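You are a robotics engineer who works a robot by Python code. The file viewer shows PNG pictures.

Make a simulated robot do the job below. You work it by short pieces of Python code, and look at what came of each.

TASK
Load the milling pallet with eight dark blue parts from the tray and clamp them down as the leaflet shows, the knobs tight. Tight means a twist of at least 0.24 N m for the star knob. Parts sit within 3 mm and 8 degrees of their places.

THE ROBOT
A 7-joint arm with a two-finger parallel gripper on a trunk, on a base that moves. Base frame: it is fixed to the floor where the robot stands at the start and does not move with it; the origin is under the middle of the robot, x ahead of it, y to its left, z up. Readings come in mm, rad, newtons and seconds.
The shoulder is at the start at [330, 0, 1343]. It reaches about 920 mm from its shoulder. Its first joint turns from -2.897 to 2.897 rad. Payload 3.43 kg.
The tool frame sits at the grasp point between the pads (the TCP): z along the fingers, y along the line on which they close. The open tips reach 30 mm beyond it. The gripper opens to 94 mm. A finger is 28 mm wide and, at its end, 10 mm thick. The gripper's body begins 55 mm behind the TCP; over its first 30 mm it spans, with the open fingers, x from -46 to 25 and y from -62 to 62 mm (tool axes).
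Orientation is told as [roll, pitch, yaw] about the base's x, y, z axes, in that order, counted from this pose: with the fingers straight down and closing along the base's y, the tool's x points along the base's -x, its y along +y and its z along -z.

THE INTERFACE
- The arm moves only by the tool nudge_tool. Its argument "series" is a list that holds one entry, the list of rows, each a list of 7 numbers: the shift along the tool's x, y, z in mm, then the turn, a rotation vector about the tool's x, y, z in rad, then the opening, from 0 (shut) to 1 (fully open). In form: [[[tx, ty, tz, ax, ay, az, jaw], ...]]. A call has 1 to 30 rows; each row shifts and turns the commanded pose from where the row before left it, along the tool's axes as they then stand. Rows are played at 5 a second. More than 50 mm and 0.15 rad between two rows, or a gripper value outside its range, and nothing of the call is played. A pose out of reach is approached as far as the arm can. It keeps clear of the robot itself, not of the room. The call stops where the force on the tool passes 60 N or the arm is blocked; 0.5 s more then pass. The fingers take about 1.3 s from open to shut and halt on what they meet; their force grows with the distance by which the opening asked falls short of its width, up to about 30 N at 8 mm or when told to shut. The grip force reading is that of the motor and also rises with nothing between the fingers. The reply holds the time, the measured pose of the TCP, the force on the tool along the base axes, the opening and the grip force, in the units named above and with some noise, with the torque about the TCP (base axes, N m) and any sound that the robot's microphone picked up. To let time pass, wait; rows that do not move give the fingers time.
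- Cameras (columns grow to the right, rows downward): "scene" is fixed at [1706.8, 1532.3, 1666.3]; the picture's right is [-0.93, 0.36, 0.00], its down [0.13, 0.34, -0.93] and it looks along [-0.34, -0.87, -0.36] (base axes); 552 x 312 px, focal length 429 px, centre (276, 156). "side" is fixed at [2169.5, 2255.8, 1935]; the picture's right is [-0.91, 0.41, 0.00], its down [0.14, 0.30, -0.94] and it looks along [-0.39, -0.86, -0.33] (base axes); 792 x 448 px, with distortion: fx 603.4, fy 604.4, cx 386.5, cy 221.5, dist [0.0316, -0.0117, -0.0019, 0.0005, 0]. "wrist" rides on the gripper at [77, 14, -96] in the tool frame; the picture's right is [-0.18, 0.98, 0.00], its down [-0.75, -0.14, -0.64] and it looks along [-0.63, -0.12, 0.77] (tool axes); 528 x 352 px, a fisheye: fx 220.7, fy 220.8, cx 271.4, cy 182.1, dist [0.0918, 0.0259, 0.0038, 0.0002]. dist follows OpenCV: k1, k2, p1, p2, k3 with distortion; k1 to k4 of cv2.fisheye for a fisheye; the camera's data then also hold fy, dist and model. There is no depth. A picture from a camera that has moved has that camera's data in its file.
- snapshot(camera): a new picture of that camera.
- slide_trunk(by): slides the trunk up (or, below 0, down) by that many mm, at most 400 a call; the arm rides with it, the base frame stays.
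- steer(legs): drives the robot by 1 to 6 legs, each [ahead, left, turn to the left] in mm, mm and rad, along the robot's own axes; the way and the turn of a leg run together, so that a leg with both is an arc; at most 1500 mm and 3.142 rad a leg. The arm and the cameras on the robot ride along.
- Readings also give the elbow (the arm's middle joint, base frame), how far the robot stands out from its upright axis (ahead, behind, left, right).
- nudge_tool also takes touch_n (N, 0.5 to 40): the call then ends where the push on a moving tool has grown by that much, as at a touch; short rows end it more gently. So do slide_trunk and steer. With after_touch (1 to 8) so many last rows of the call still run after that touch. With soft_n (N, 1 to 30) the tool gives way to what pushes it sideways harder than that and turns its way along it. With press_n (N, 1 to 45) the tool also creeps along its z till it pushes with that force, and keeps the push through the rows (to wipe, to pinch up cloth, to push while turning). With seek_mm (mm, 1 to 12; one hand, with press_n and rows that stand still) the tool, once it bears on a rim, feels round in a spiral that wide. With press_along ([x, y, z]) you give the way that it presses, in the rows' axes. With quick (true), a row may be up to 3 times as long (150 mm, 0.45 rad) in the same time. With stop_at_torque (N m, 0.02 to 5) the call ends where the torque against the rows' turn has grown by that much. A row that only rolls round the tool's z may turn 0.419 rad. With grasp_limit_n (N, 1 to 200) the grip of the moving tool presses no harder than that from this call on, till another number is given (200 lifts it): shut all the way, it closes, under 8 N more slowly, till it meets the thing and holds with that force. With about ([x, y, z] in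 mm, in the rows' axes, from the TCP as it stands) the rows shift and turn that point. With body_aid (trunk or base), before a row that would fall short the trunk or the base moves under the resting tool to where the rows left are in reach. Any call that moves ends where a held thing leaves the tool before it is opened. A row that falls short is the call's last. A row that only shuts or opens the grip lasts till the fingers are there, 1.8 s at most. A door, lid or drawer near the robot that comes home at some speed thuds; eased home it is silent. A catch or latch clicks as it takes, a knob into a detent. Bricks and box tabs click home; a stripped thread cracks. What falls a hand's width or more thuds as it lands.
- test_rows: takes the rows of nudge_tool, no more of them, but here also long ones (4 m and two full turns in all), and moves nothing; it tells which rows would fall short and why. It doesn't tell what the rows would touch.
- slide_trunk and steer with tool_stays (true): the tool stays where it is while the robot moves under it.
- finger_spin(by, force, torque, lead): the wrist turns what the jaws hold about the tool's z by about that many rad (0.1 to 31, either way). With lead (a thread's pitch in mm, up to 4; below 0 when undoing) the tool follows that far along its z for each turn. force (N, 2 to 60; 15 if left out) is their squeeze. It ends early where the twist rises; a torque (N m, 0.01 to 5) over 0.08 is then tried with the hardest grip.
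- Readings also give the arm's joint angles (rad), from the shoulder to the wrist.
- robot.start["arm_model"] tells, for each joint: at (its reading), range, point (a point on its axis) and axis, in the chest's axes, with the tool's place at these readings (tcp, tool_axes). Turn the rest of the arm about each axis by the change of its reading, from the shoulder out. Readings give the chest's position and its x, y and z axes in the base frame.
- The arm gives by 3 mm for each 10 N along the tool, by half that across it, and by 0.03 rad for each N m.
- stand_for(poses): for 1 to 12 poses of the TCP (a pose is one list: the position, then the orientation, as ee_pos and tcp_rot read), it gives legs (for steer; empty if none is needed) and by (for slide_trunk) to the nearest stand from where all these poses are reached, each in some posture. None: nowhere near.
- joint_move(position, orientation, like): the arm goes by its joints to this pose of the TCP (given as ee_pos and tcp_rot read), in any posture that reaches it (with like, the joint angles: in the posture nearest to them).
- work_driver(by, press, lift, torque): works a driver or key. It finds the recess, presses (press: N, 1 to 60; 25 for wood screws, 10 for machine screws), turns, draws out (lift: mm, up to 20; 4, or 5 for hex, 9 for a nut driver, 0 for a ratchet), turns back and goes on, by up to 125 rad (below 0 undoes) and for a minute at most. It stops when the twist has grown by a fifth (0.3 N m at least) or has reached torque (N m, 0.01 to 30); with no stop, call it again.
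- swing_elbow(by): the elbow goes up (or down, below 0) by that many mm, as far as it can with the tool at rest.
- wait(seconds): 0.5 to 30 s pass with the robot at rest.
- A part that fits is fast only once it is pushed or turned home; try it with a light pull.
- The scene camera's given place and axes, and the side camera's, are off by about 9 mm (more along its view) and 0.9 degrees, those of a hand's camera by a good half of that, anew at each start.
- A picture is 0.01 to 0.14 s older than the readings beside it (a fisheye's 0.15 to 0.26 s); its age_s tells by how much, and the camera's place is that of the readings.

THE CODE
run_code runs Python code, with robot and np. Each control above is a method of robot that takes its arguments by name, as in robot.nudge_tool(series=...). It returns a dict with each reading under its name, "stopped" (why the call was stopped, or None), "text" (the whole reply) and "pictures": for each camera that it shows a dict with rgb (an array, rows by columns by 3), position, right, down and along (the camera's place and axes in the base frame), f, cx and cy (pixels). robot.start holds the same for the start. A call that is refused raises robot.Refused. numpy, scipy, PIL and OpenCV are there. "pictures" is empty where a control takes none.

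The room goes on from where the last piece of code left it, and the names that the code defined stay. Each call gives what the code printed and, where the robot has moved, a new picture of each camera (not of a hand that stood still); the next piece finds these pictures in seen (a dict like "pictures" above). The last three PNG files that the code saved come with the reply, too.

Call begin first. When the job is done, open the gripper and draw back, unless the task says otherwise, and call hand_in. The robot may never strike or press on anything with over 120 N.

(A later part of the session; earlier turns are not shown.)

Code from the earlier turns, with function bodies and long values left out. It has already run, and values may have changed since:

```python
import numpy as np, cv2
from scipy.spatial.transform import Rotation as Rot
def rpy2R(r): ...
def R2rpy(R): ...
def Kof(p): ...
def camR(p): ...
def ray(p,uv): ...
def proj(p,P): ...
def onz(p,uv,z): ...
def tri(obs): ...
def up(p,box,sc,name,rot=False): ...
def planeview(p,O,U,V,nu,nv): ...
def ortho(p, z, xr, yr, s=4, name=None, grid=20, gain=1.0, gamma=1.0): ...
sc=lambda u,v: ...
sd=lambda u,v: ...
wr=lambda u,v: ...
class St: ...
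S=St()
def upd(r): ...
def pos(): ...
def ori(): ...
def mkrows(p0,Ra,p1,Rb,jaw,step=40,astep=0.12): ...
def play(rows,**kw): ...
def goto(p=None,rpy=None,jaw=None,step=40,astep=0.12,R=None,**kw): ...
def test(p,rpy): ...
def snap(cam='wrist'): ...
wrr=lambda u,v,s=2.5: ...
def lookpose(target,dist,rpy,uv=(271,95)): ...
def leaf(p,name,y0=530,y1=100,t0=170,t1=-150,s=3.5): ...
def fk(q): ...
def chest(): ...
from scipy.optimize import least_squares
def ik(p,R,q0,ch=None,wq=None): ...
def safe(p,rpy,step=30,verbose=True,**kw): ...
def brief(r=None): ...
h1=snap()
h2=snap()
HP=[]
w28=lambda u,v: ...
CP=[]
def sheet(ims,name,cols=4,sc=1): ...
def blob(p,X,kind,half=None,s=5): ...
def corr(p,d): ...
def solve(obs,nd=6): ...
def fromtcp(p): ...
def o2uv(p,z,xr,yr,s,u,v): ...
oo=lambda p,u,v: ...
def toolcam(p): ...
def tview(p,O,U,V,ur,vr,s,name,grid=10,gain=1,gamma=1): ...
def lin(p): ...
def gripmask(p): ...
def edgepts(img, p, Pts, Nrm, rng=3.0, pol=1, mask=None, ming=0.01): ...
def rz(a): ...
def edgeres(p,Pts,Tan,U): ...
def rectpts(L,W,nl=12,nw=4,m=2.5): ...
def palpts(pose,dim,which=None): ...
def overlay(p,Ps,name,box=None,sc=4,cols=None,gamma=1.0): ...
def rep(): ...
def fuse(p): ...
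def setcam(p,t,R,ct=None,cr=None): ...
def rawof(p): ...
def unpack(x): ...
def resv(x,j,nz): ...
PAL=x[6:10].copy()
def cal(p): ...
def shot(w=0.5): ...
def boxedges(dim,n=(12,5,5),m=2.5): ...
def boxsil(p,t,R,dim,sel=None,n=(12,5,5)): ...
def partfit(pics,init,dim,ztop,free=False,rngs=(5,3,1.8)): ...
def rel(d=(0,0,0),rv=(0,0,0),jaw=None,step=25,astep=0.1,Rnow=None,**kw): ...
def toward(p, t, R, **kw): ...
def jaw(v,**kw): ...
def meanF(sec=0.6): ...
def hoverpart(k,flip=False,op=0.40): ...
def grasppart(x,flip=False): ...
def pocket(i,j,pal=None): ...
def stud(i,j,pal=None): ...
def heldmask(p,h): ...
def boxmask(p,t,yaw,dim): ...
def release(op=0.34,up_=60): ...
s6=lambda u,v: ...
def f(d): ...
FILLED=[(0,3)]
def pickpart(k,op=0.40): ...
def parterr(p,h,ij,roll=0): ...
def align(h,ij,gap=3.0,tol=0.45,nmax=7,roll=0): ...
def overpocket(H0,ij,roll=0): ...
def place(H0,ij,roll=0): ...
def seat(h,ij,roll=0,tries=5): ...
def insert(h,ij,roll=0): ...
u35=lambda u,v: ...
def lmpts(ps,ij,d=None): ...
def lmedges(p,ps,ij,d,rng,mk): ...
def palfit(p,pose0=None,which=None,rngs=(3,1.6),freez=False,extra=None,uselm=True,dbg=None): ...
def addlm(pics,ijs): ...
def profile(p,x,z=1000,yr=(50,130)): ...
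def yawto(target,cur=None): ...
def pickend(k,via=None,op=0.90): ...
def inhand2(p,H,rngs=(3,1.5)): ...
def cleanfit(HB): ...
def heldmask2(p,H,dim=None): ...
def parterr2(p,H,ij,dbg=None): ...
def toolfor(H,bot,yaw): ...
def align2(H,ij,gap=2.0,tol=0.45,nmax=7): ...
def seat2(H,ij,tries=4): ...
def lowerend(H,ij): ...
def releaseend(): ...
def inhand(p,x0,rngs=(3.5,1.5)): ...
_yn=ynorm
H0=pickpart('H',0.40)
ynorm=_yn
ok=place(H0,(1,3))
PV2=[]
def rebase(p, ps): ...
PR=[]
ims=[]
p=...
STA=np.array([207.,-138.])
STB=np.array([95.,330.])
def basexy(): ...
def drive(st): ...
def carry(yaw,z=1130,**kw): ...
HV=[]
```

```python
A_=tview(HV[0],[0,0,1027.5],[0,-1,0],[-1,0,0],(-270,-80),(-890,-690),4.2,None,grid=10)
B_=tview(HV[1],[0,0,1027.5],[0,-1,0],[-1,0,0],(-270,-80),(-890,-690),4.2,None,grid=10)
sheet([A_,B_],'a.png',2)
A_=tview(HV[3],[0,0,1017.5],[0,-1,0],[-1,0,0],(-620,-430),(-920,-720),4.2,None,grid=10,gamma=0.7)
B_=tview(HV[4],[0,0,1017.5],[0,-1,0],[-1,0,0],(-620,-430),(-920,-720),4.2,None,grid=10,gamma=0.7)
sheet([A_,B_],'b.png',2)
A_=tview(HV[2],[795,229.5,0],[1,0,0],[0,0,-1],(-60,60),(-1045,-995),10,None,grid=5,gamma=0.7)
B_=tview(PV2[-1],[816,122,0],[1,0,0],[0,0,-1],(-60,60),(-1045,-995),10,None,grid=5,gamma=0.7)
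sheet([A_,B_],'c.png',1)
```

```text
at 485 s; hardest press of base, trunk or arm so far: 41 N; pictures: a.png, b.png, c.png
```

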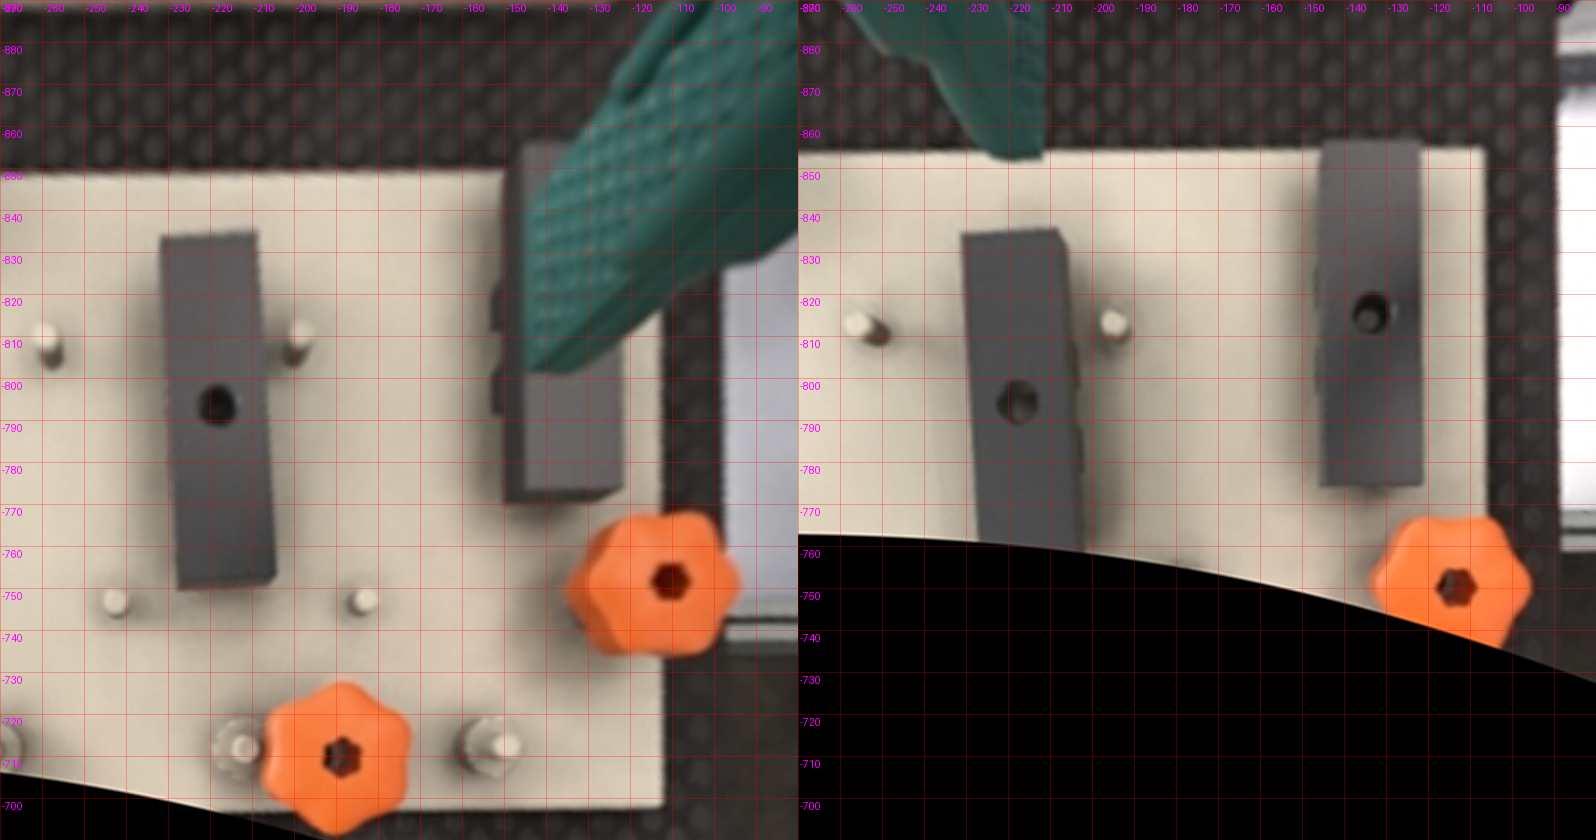

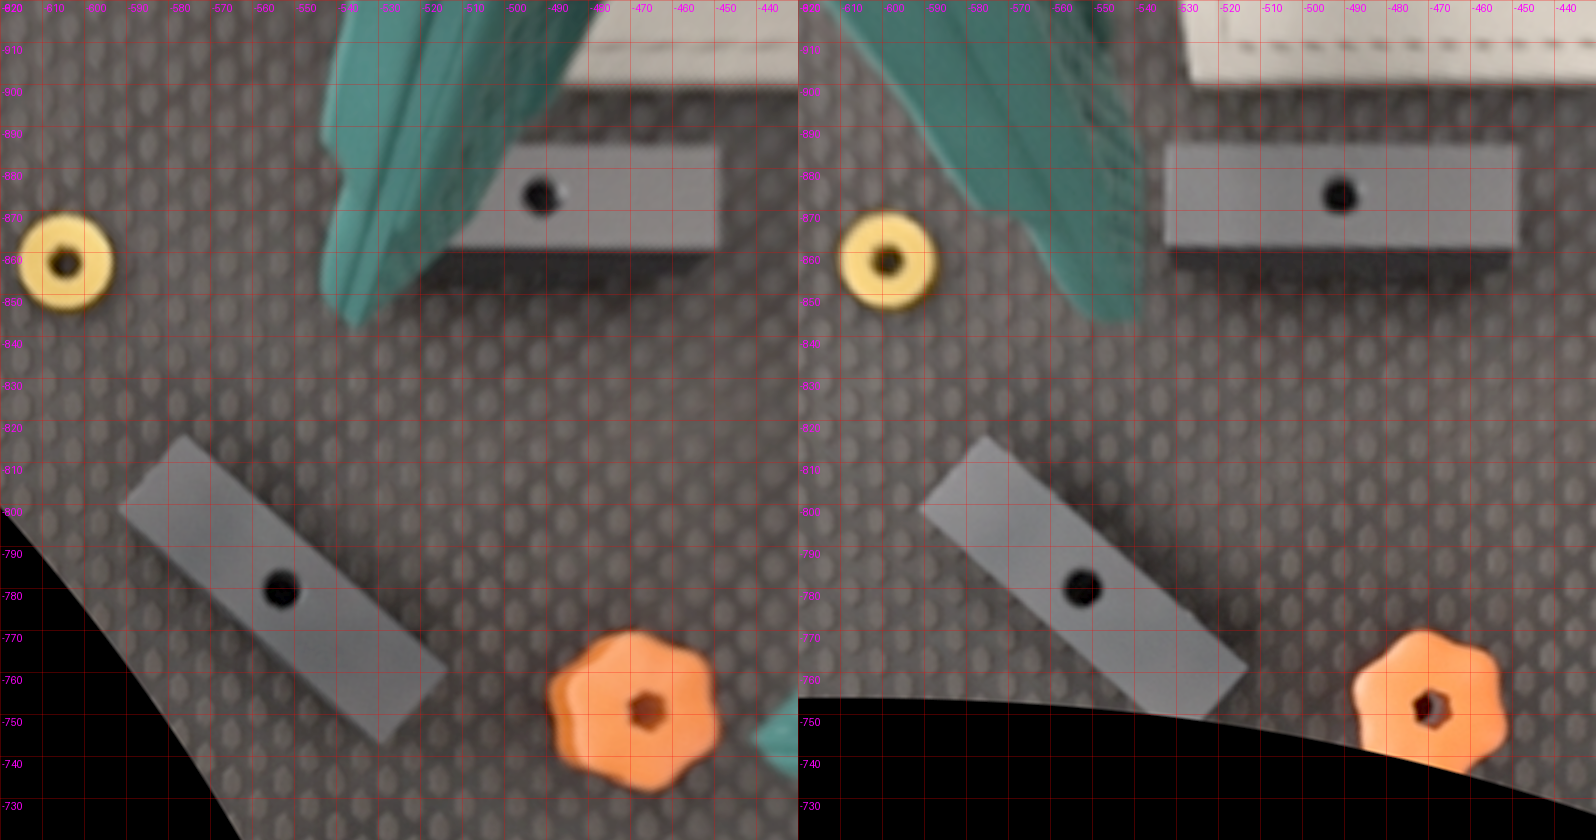

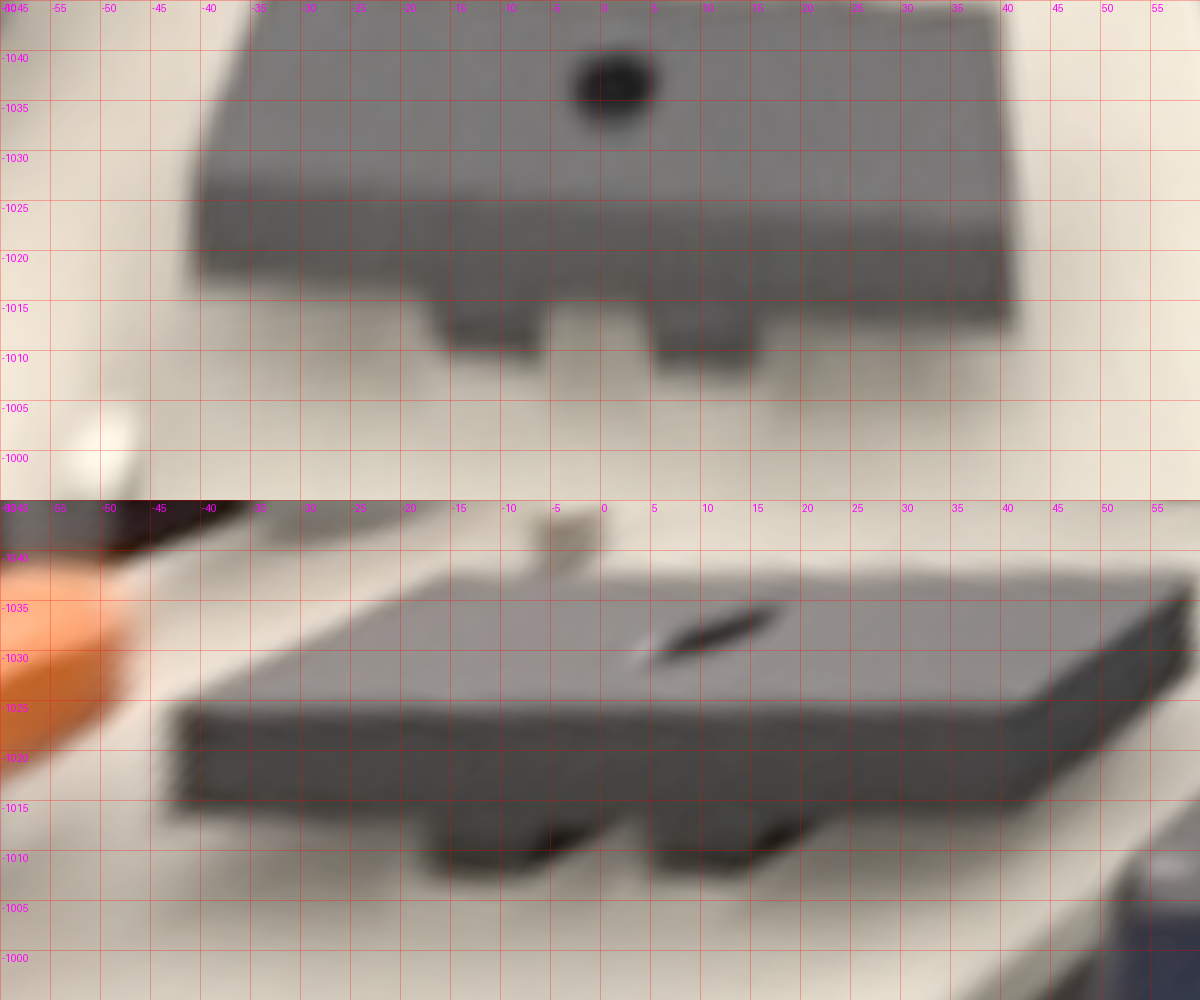

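```python
def circpts(r,n=24):
    a=np.arange(n)*2*np.pi/n; N=np.c_[np.cos(a),np.sin(a),0*a]; return N*r,N
def strappts(t,R,dim):
    P0,N0=rectpts(dim[0],dim[1],16,6); P1,N1=circpts(dim[2]/2)
    Pp=np.vstack([P0,P1])@R.T+t; N=np.vstack([N0,N1])@R.T
    return Pp,N,np.cross(R[:,2],N),len(P0)
def strapedges(p,t,R,dim,rng,mk):
    Pp,Nn,Tt,n0=strappts(t,R,dim); img=lin(p).mean(2)
    U,s_,ok,_=edgepts(img,p,Pp[:n0],Nn[:n0],rng,0,mk,0.03); U1,s1,ok1,_=edgepts(img,p,Pp[n0:],Nn[n0:],min(rng,3.0),1,mk,0.03)
    return np.vstack([U,U1]),np.r_[ok,ok1]
SD=np.array([84,24,9.4])
def strapfit(pics,init,free=False,rngs=(3,1.8,1.2)):
    x=np.r_[init,SD].astype(float); nf=7 if free==2 else (4 if free else 3)
    for rng in rngs:
        D=[(p,)+strapedges(p,x[[0,1,3]],rz(x[2]),x[4:],rng,gripmask(p)) for p in pics]; D=[d for d in D if d[2].sum()>25]
        def f(y):
            y=np.r_[y,x[nf:]]; Pp,Nn,Tt,n0=strappts(y[[0,1,3]],rz(y[2]),y[4:])
            return np.concatenate([edgeres(p,Pp[ok],Tt[ok],U[ok]) for p,U,ok in D])
        s=least_squares(f,x[:nf],loss='cauchy',f_scale=0.5,x_scale='jac'); x[:nf]=s.x
    return x,len(D),float(np.median(np.abs(s.fun)))
HA=HV+[cal(p) for p in CP+HP+[h1,h2]]
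SF={}
for k,v in {'s1':(873.5,491,-1.57,1017.3),'s2':(780,553,0.85,1017.3),'s3':(794.5,218,0.05,1025),'s4':(816,134,0,1025)}.items():
    SF[k]=strapfit([p for p in HA if np.linalg.norm(p['position']-[v[0],v[1],v[3]])<280],v,2); print(k,SF[k])
```

```text
s1 (array([ 873.44,  491.21,   -1.58, 1017.56,   84.55,   24.36,    8.58]), 8, 0.20954127845613674)
s2 (array([ 779.69,  552.9 ,    0.84, 1017.99,   84.21,   24.34,    8.99]), 5, 0.21085995879243435)
s3 (array([ 795.18,  218.17,    0.06, 1025.37,   82.66,   24.23,    9.11]), 7, 0.31316358322917875)
s4 (array([ 815.85,  133.57,    0.01, 1026.23,   83.41,   25.11,    9.56]), 2, 0.1603593100121249)
at 485 s; hardest press of base, trunk or arm so far: 41 N; pictures: none, as the robot has not moved
```

```python
SD=np.array([84,24.2,9.2])
def pickstrap(k,yaw,ztop,off=0.0,op=0.37):
    x=SF[k][0][:4].copy(); x[2]=yaw+((x[2]-yaw+np.pi/2)%np.pi-np.pi/2); x[3]=ztop
    def gp(y):
        R=rpy2R([0,0,y[2]]); return y[[0,1,3]]-R[:,0]*off+[0,0,21.0],R
    g,R=gp(x)
    safe(np.r_[g[:2],1115],[0,0,x[2]],jaw=op,step=40,astep=0.13,verbose=False)
    safe(g+[0,0,32],[0,0,x[2]],verbose=False,step=20)
    p=shot(); y,_,e=strapfit([p],x); print(k,'fit',y[:4],'was',x,e)
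    assert np.linalg.norm(y[:2]-x[:2])<2.5 and abs(y[2]-x[2])<0.05
    g,R=gp(y); toward(p,g+[0,0,14],R,step=10)
    p=shot(); r=toward(p,g,R,touch_n=4,step=5)
    if r['stopped']: brief(); raise RuntimeError('touch')
    for i in range(3):
        p=shot(); y2,_,e=strapfit([p],y[:4]); g,R=gp(y2); d=g-p['T']; rv=Rot.from_matrix(R@p['Rt'].T).as_rotvec(); print('  d',d,rv*1000,e)
        if max(abs(d[:2]))<0.7 and abs(d[2])<0.9 and max(abs(rv))<0.008: break
        if i<2: toward(p,g,R)
    F0=np.array(S.last['mean force'])
    jaw(0.0); F=meanF(); print('closed',S.last['width'],F-F0)
    r=rel((0,0,22),step=4,touch_n=6); F=meanF(); print('lifted w',S.last['width'],'dF',F-F0,r['stopped'])
    assert 22<S.last['width']<25.5 and not r['stopped']
    th=p['Rt'].T@(y2[[0,1,3]]-p['T']); th[1]=0
    return th,p['Rt'].T@rz(R2rpy(p['Rt'])[2])
def inhand3(p,H,rngs=(2.5,1.3)):
    q=toolcam(p); t0,Rh=H; x=np.zeros(6); mk=gripmask(p)
    tr=lambda y:(t0+y[:3],Rot.from_rotvec(y[3:]).as_matrix()@Rh)
    for rng in rngs:
        U,ok=strapedges(q,*tr(x),SD,rng,mk)
        def f(y):
            Pp,Nn,Tt,n0=strappts(*tr(y),SD); return np.r_[edgeres(q,Pp[ok],Tt[ok],U[ok])/1.0,y/[2,.4,.5,.005,.005,.005]]
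        s=least_squares(f,x,loss='soft_l1',f_scale=0.5,x_scale='jac'); x=s.x
    return tr(x),x,(strappts(*tr(x),SD)[0],U[ok],q)
safe([780,330,1120],[0,0,-1.3],verbose=False,astep=0.13)
HS=pickstrap('s3',-3.08,1025.5,off=5); rel((0,0,60)); brief()
p=shot(); H,dx,dbg=inhand3(p,HS); print(HS[0],dx[:3],dx[3:]*1000)
overlay(p,[dbg[1],proj(dbg[2],dbg[0])],'a.png',(170,30,350,220),6,gamma=0.7)
```

```text
s3 fit [ 796.11  217.72   -3.09 1025.5 ] was [ 795.18  218.17   -3.08 1025.5 ] 0.2837711578105457
  d [-0.24 -0.61 -0.36] [-0.79  3.37  0.68] 0.34800569795438097
closed 24.0 [ 0.23 -0.56 -0.03]
lifted w 24.0 dF [ 0.17 -0.83 -2.28] None
t 500.9 pos [790.9, 217.3, 1128.6] rot [-0.002, 0.003, -3.081] F [0.0, 0.2, -1.6] T [0.04, 0.0, -0.01] w 24.0 g 30.0 q [1.276, 1.847, -1.843, 1.984, -1.415, 1.213, 0.588] elb [557.4, 6.9, 1442.1]
[ 4.65  0.   21.37] [ 1.01  0.35 -0.91] [-0.15 -4.02  0.28]
at 501 s; hardest press of base, trunk or arm so far: 41 N; pictures: scene, wrist, side, a.png
```

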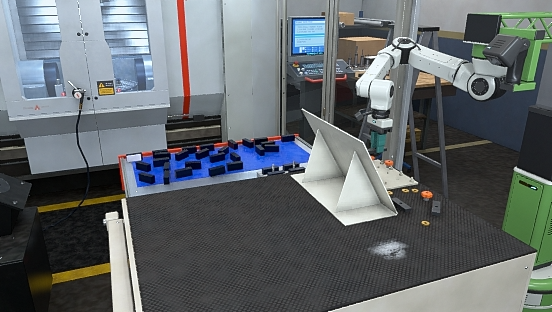

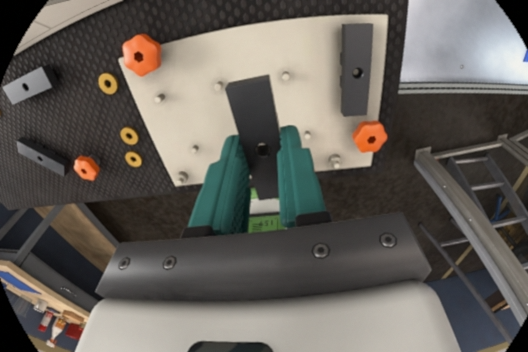

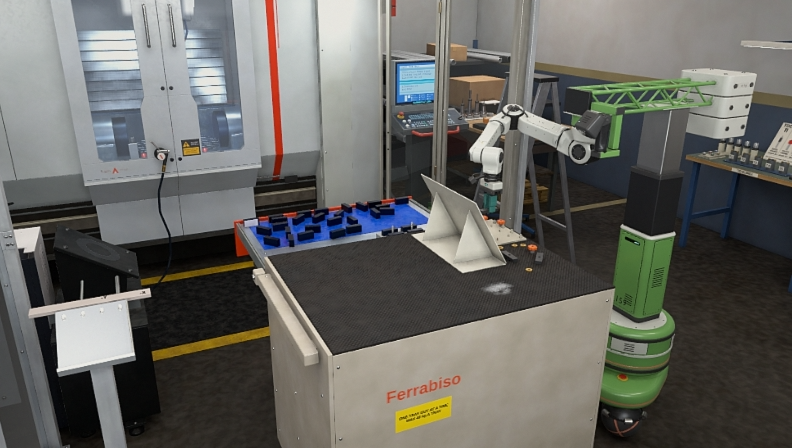

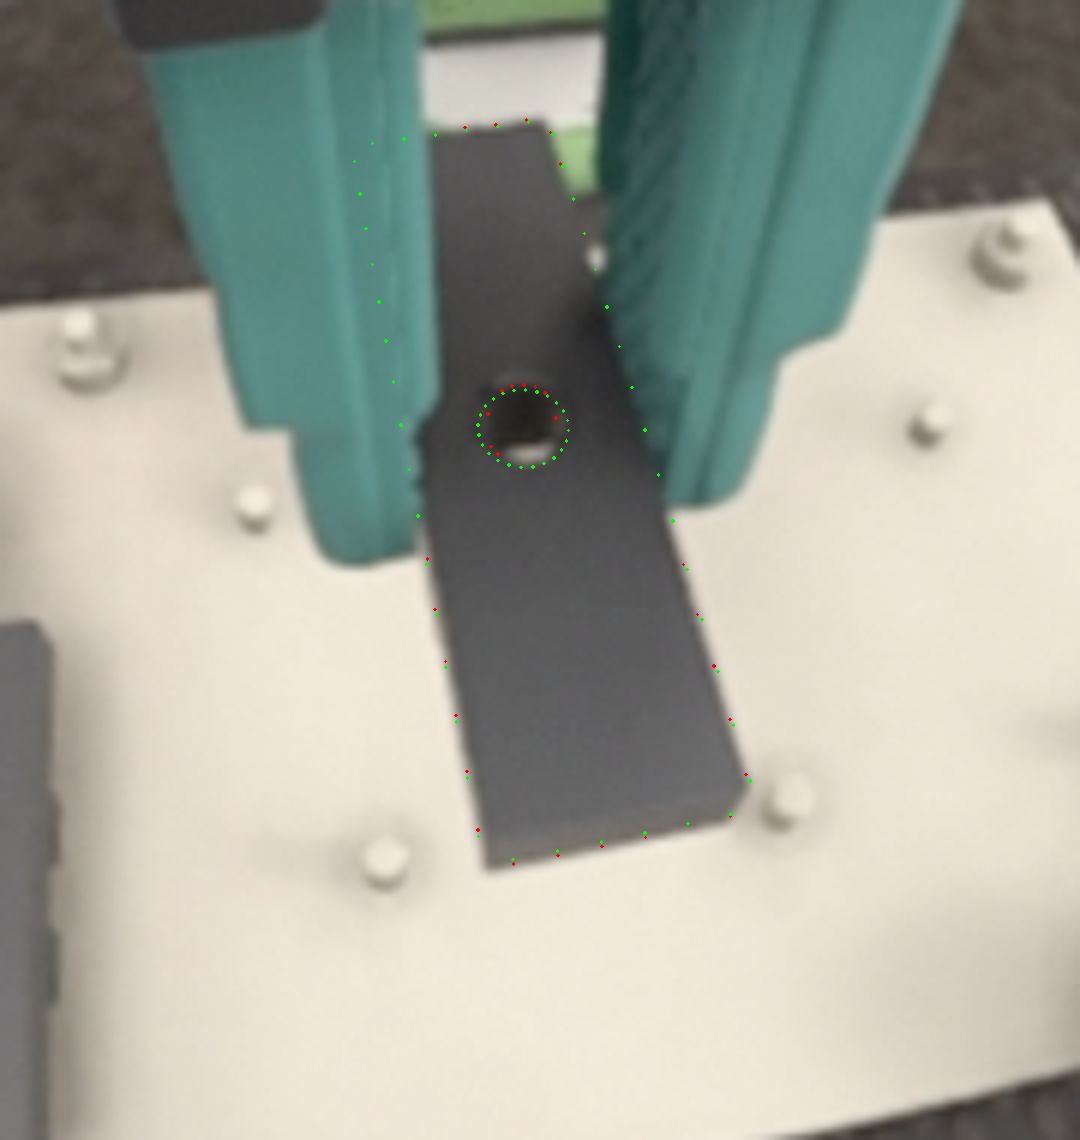

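```python
SB=np.array([83.7,24,10])
def inhand3(p,H,rngs=(2.5,1.3)):
    q=toolcam(p); t0,Rh=H; x=np.zeros(6); img=lin(p).mean(2); mk=gripmask(p)
    tr=lambda y:(t0+y[:3],Rot.from_rotvec(y[3:]).as_matrix()@Rh)
    for rng in rngs:
        Pp,Nn,Tt,sel=boxsil(q,*tr(x),SB,n=(20,10,2)); U,s_,ok,_=edgepts(img,q,Pp,Nn,rng,1,mk,0.08)
        def f(y):
            Pp,Nn,Tt,_=boxsil(q,*tr(y),SB,sel,n=(20,10,2)); return np.r_[edgeres(q,Pp[ok],Tt[ok],U[ok]),y/[2,.4,.5,.004,.004,.005]]
        s=least_squares(f,x,loss='soft_l1',f_scale=0.5,x_scale='jac'); x=s.x
    return tr(x),x,(np.vstack([Pp,circpts(4.6)[0]+tr(x)[0]]),U[ok],q)
H,dx,dbg=inhand3(p,HS); print(H[0],dx[:3],dx[3:]*1000,len(dbg[1]))
overlay(p,[dbg[1],proj(dbg[2],dbg[0])],'a.png',(170,30,350,220),6,gamma=0.7)
def topallet(yaw=-3.6):
    carry(yaw); drive(STA)
    r=upd(robot.slide_trunk(by=float(1300-S.last['chest position'][2])))
def tohardware(yaw=-2.0):
    carry(yaw,1085); r=upd(robot.slide_trunk(by=float(1350-S.last['chest position'][2]))); 
    if pos()[2]<1120: rel((0,0,1130-pos()[2]))
    drive(STB)
topallet(); brief()
```

```text
[ 4.11  0.04 21.51] [-0.54  0.04  0.14] [ 0.42 -0.69  0.19] 36
base [209.2, -150.5, 0.003] tcp [867.3, -146.6, 1131.8] w 24.0
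t 507.1 pos [867.8, -145.7, 1079.3] rot [0.004, 0.0, 2.68] F [0.1, 0.2, -2.3] T [0.01, 0.0, 0.02] w 24.0 g 30.1 q [1.011, 1.906, -1.855, 2.189, -1.443, 1.154, 1.567] elb [755.7, -429.2, 1413.6]
at 507 s; hardest press of base, trunk or arm so far: 41 N; pictures: scene, wrist, side, a.png
```

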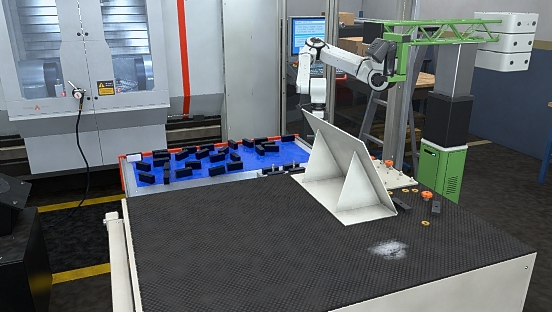

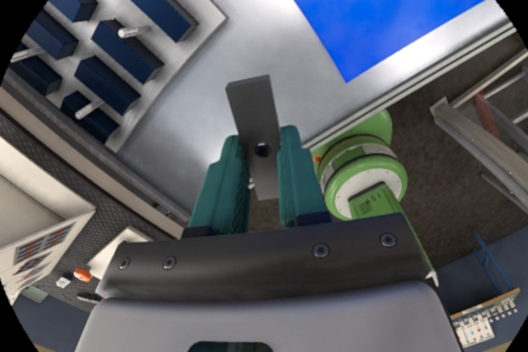

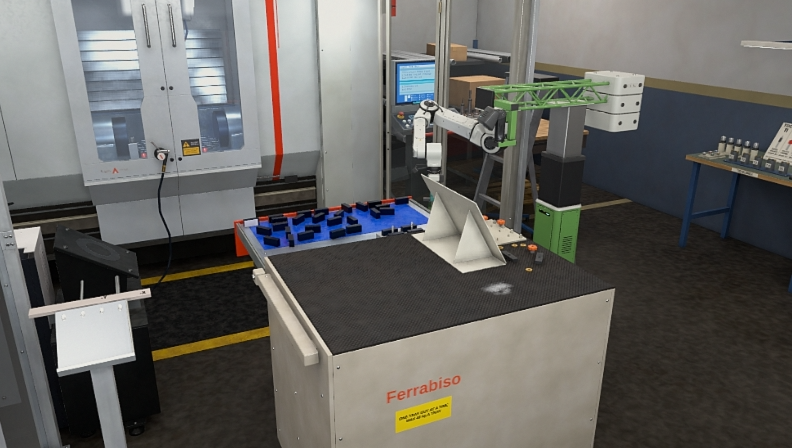

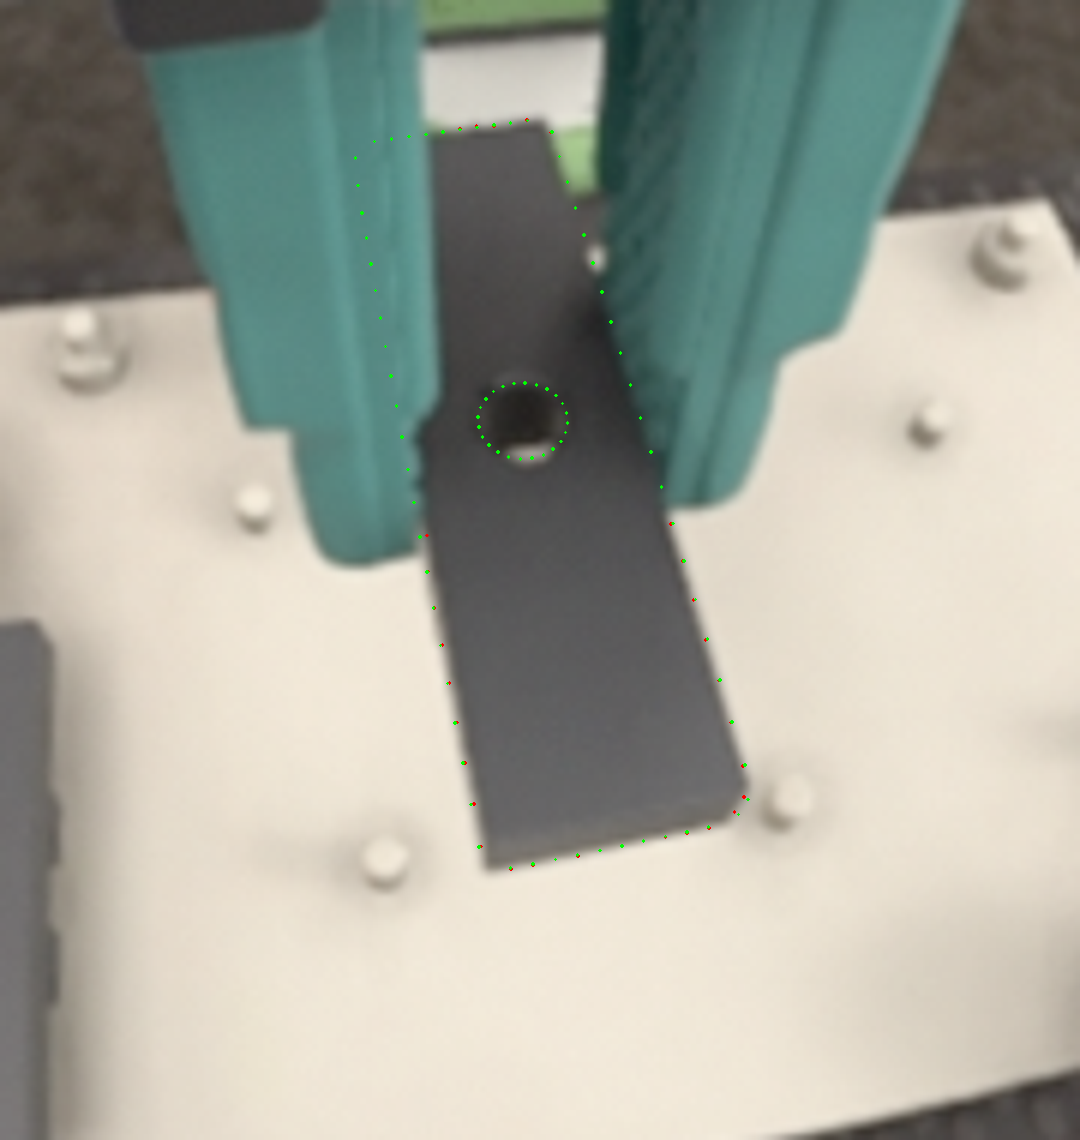

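```python
STRAPS=[]; WASHERS=[]; KNOBS=[]
def tip(ij,ps=None): return stud(*ij,ps)+[0.1,-0.25,53.6]
def palx(p,extra=None,dbg=None):
    m=np.zeros((352,528),bool) if extra is None else extra.copy()
    for ij in STRAPS: m|=boxmask(p,stud(*ij)+[0,0,36],PAL[3]+np.pi/2,[86,27,12])
    for ij in KNOBS: m|=boxmask(p,stud(*ij)+[0,0,70],0,[38,38,30])
    return palfit(p,freez=True,extra=m,dbg=dbg,which=[(0,0)])
def holeerr(p,ht,ij,mask,Rh=None,dbg=None):
    ps,n2,e=palx(p,mask,dbg); b=p['T']+p['Rt']@ht
    if Rh is None: rv=np.cross(p['Rt'][:,2],[0,0,-1.])
    else:
        R=p['Rt']@Rh; Rg=rz(ps[3]+np.pi/2*np.sign(R[1,0])); rv=Rot.from_matrix(Rg@R.T).as_rotvec()
    return tip(ij,ps)-b,rv,ps,n2,b
def alignhole(ht,ij,mask,gap,Rh=None,tol=0.4,nmax=7,ztol=1.2):
    for it in range(nmax):
        p=shot(); err,rv,ps,n2,b=holeerr(p,ht,ij,mask,Rh); print('  err',err,'rv',rv*1000,'n',n2,'pal',ps[:3]-PAL[:3],'F',S.last['mean force'])
        if max(abs(err[:2]))<tol and abs(err[2]+gap)<ztol and max(abs(rv))<0.008: break
        if it==nmax-1: break
        if max(abs(rv))<0.005: rv=rv*0
        d=err+[0,0,gap]-np.cross(rv,b-p['T'])
        if abs(d[2])<5: d=d*0.85
        rel(d,rv,Rnow=p['Rt'],step=10)
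    return p,err
def overstud(ht,ij,yaw,gap,pitch=0):
    R=rpy2R([0,pitch,yaw]); t=tip(ij)-R@ht
    if t[1]>-30: safe([t[0],-70,1075],[0,pitch,yaw],verbose=False,astep=0.13)
    safe(t+[0,0,60],[0,pitch,yaw],verbose=False,astep=0.13); safe(t+[0,0,gap],[0,pitch,yaw],verbose=False,step=15)
def strapon(H,ij):
    ht=H[0]-H[1][:,2]*10; overstud(ht,ij,PAL[3]+np.pi/2,22); mask=heldmask2(S.pics[-1],H,np.array([84,24,16.]))
    p,err=alignhole(ht,ij,mask,7.5,H[1]); return ht,mask,p
ht,mask,p=strapon(H,(0,1))
dbg=[]; holeerr(p,ht,(0,1),mask,H[1],dbg); overlay(p,dbg+[circpts(3.2)[0]+tip((0,1))],'a.png',(100,0,480,240),3.5,gamma=0.7)
r=rel((0,0,-42),step=2,touch_n=4); brief()
p=shot(); print(holeerr(p,ht,(0,1),mask,H[1])[:2],S.last['mean force']); overlay(p,[],'b.png',(100,0,480,240),3.5,gamma=0.7)
```

```text
err [ -1.42   2.1  -21.27] rv [-4.11 -1.11 -1.75] n 85 pal [0.03 0.45 0.44] F [0.06, -0.04, -1.92]
  err [-1.17  0.65 -7.49] rv [-5.02 -1.29 -2.4 ] n 83 pal [-0.13  1.24 -0.1 ] F [0.1, -0.01, -2.17]
  err [ 0.54  1.39 -7.37] rv [-4.73 -0.33  6.62] n 79 pal [-0.66  0.65  0.62] F [0.02, -0.06, -1.92]
  err [-0.22  0.43 -7.15] rv [ 3.72 -5.28 -2.08] n 78 pal [-1.02  0.53 -0.33] F [0.46, 0.25, -2.2]
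  err [ 0.4   0.08 -8.12] rv [-1.49  5.07 -2.35] n 80 pal [-0.82 -0.7   0.54] F [-0.63, -0.24, -2.33]
  err [ 0.08  0.29 -7.21] rv [-0.37  0.11  3.24] n 80 pal [-0.01  0.06  0.42] F [0.34, 0.11, -2.14]
t 521.2 pos [1103.4, -84.4, 981.7] rot [-0.001, 0.003, 1.619] F [0.1, 0.1, -2.3] T [0.04, 0.03, 0.0] w 24.0 g 30.2 q [0.49, 1.648, -2.054, 1.223, -1.319, 1.15, 2.189] elb [881.5, -292.9, 1311.1]
   | stopped in row 18: the force on the tool changed by as much as was asked; the commanded pose now lies on the row's line, as far along as the tool got
(array([ 0.23,  0.73, 25.47]), array([-0., -0.,  0.])) [0.37, 1.37, -1.69]
at 522 s; hardest press of base, trunk or arm so far: 41 N; pictures: scene, wrist, side, a.png, b.png
```

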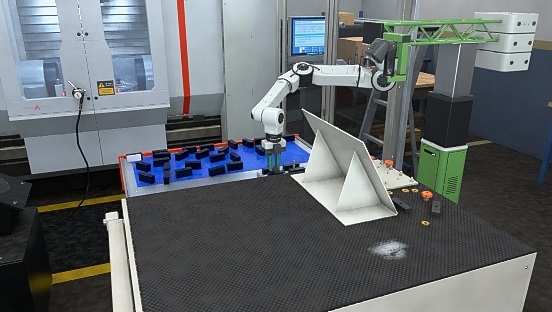

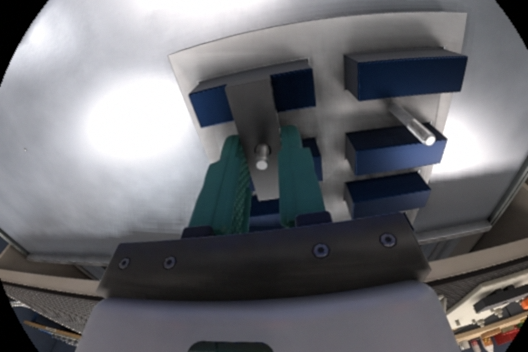

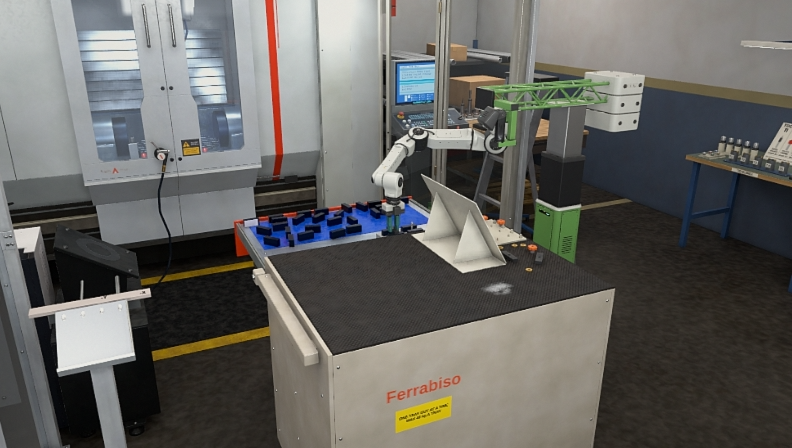

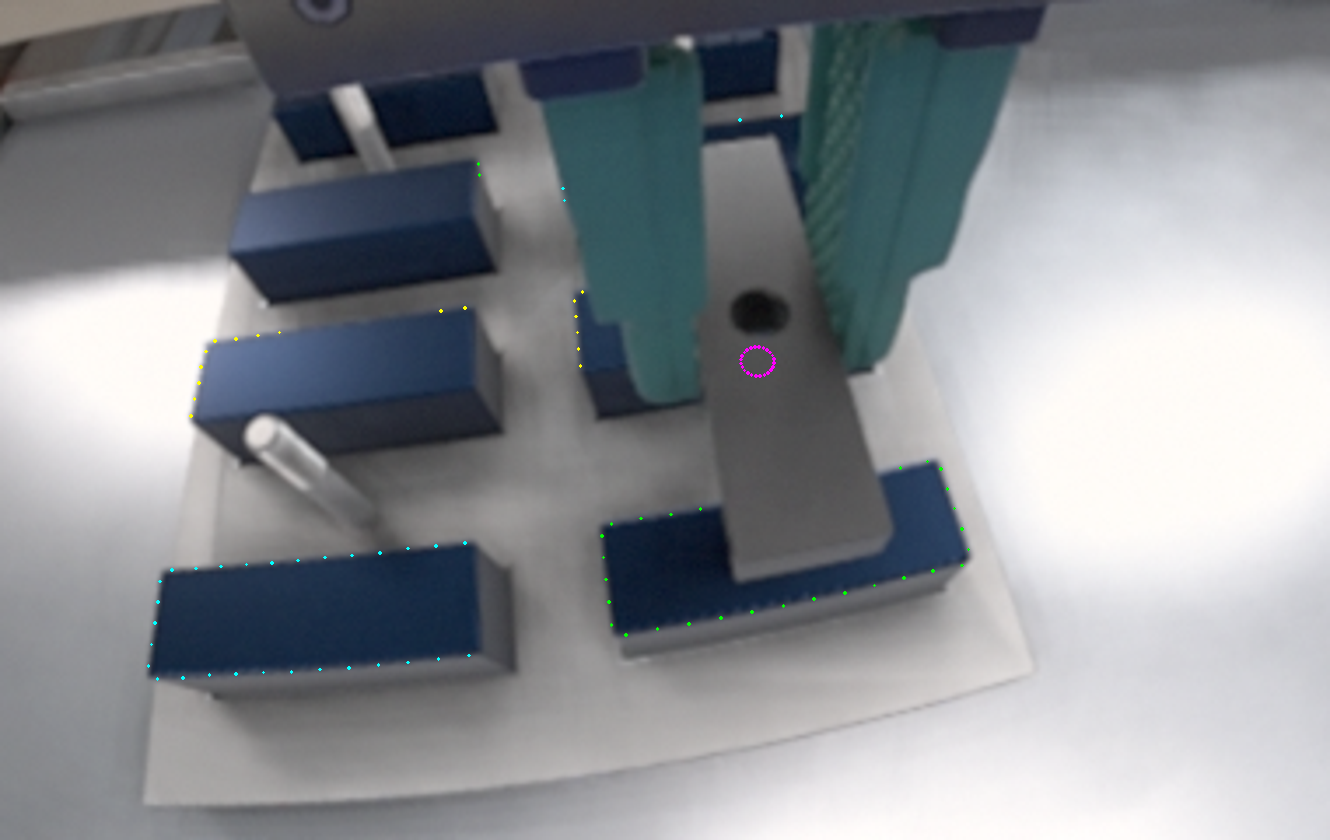

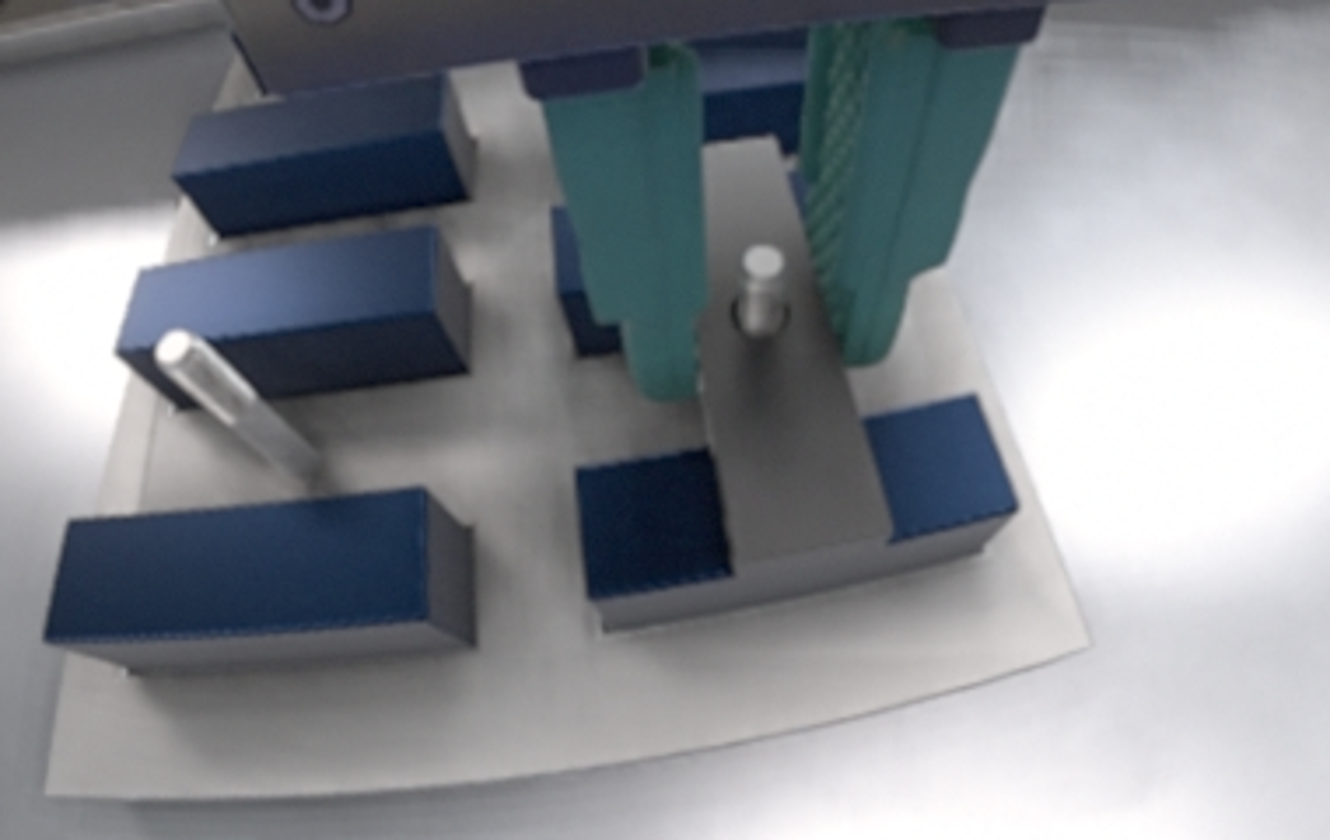

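```python
def finishdown(ht,ij,mask,Rh,goal,tn=6,tries=3):
    for k in range(tries+1):
        p=shot(); err,rv,ps,n2,b=holeerr(p,ht,ij,mask,Rh); F=np.array(S.last['mean force']); print('  down',err,rv*1000,F)
        if err[2]>goal-0.7 or k==tries: break
        rel(np.r_[np.clip(err[:2],-1,1)*0.7,0],Rnow=p['Rt']); rel((0,0,-(goal-err[2]+3)),step=1.5,touch_n=tn)
    return err,p
err,p=finishdown(ht,(0,1),mask,H[1],27.8); brief()
```

```text
down [ 0.27  0.71 25.55] [-0.95 -0.01  1.05] [ 0.61  1.87 -1.76]
  down [-0.31 -0.6  25.54] [-0.5  -0.47  1.23] [ 0.32  0.07 -1.29]
  down [ 0.17 -0.25 25.52] [-0.44 -0.54  1.18] [-0.11  0.08 -0.95]
  down [ 0.42 -0.78 25.5 ] [-0.43 -0.06  1.23] [-0.11 -0.21 -1.31]
t 529.0 pos [1102.8, -83.6, 981.7] rot [-0.001, 0.003, 1.619] F [0.6, 0.0, -1.3] T [0.01, 0.0, -0.01] w 24.0 g 30.7 q [0.487, 1.648, -2.054, 1.223, -1.319, 1.15, 2.192] elb [883.3, -293.0, 1315.4]
   | mean force: [-0.11, -0.21, -1.31]
at 529 s; hardest press of base, trunk or arm so far: 41 N; pictures: scene, wrist, side
```

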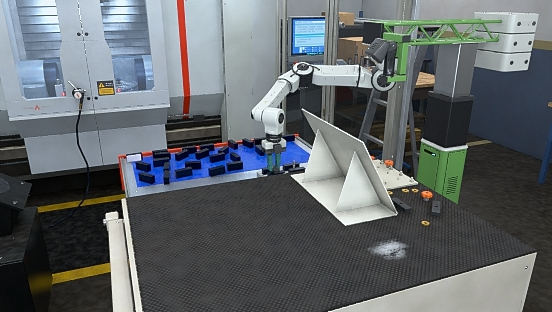

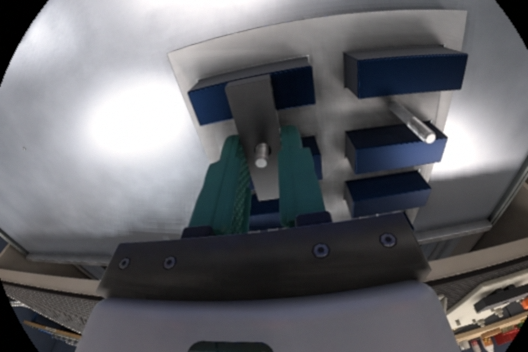

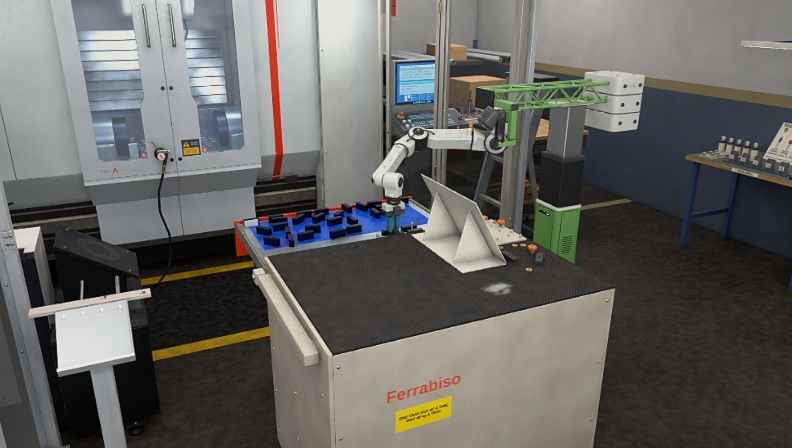

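```python
jaw(0.36); p=shot(); h2_=inhand3(p,H)[1]; print(h2_)
rel((0,0,30),step=8); rel((0,0,25)); STRAPS.append((0,1))
SV=[]
safe([1090,-90,1040],[0,0,-3.2],jaw=1.0,verbose=False,astep=0.13); SV.append(shot())
safe([1060,-100,1040],[0,0,-1.6],verbose=False,astep=0.13); SV.append(shot())
safe([1060,-90,1040],[0,0,0],verbose=False,astep=0.13); SV.append(shot())
safe([1030,-90,1030],[0,-0.3,0],verbose=False,astep=0.13); SV.append(shot())
SVr=[rebase(p,palx(p)[0]) for p in SV]
c=stud(0,1); print(strapfit(SVr,[c[0],c[1],PAL[3]+np.pi/2,959],1))
ux=rz(PAL[3])[:,0]; uy=rz(PAL[3])[:,1]
A_=tview(SVr[3],np.r_[(c-12*ux)[:2],0],-uy,[0,0,-1],(-55,55),(-985,-935),12,None,grid=5,gamma=0.6)
B_=tview(SVr[0],np.r_[(c+12*ux)[:2],0],uy,[0,0,-1],(-55,55),(-985,-935),12,None,grid=5,gamma=0.6)
sheet([A_,B_],'a.png',1); sheet(SV,'b.png',2,1.4)
```

```text
[ 1.95  0.05  0.03 -0.   -0.    0.  ]
(array([1103.41,  -86.89,    1.62,  959.91,   84.  ,   24.2 ,    9.2 ]), 4, 0.15062301922787089)
at 544 s; hardest press of base, trunk or arm so far: 41 N; pictures: scene, wrist, side, a.png, b.png
```

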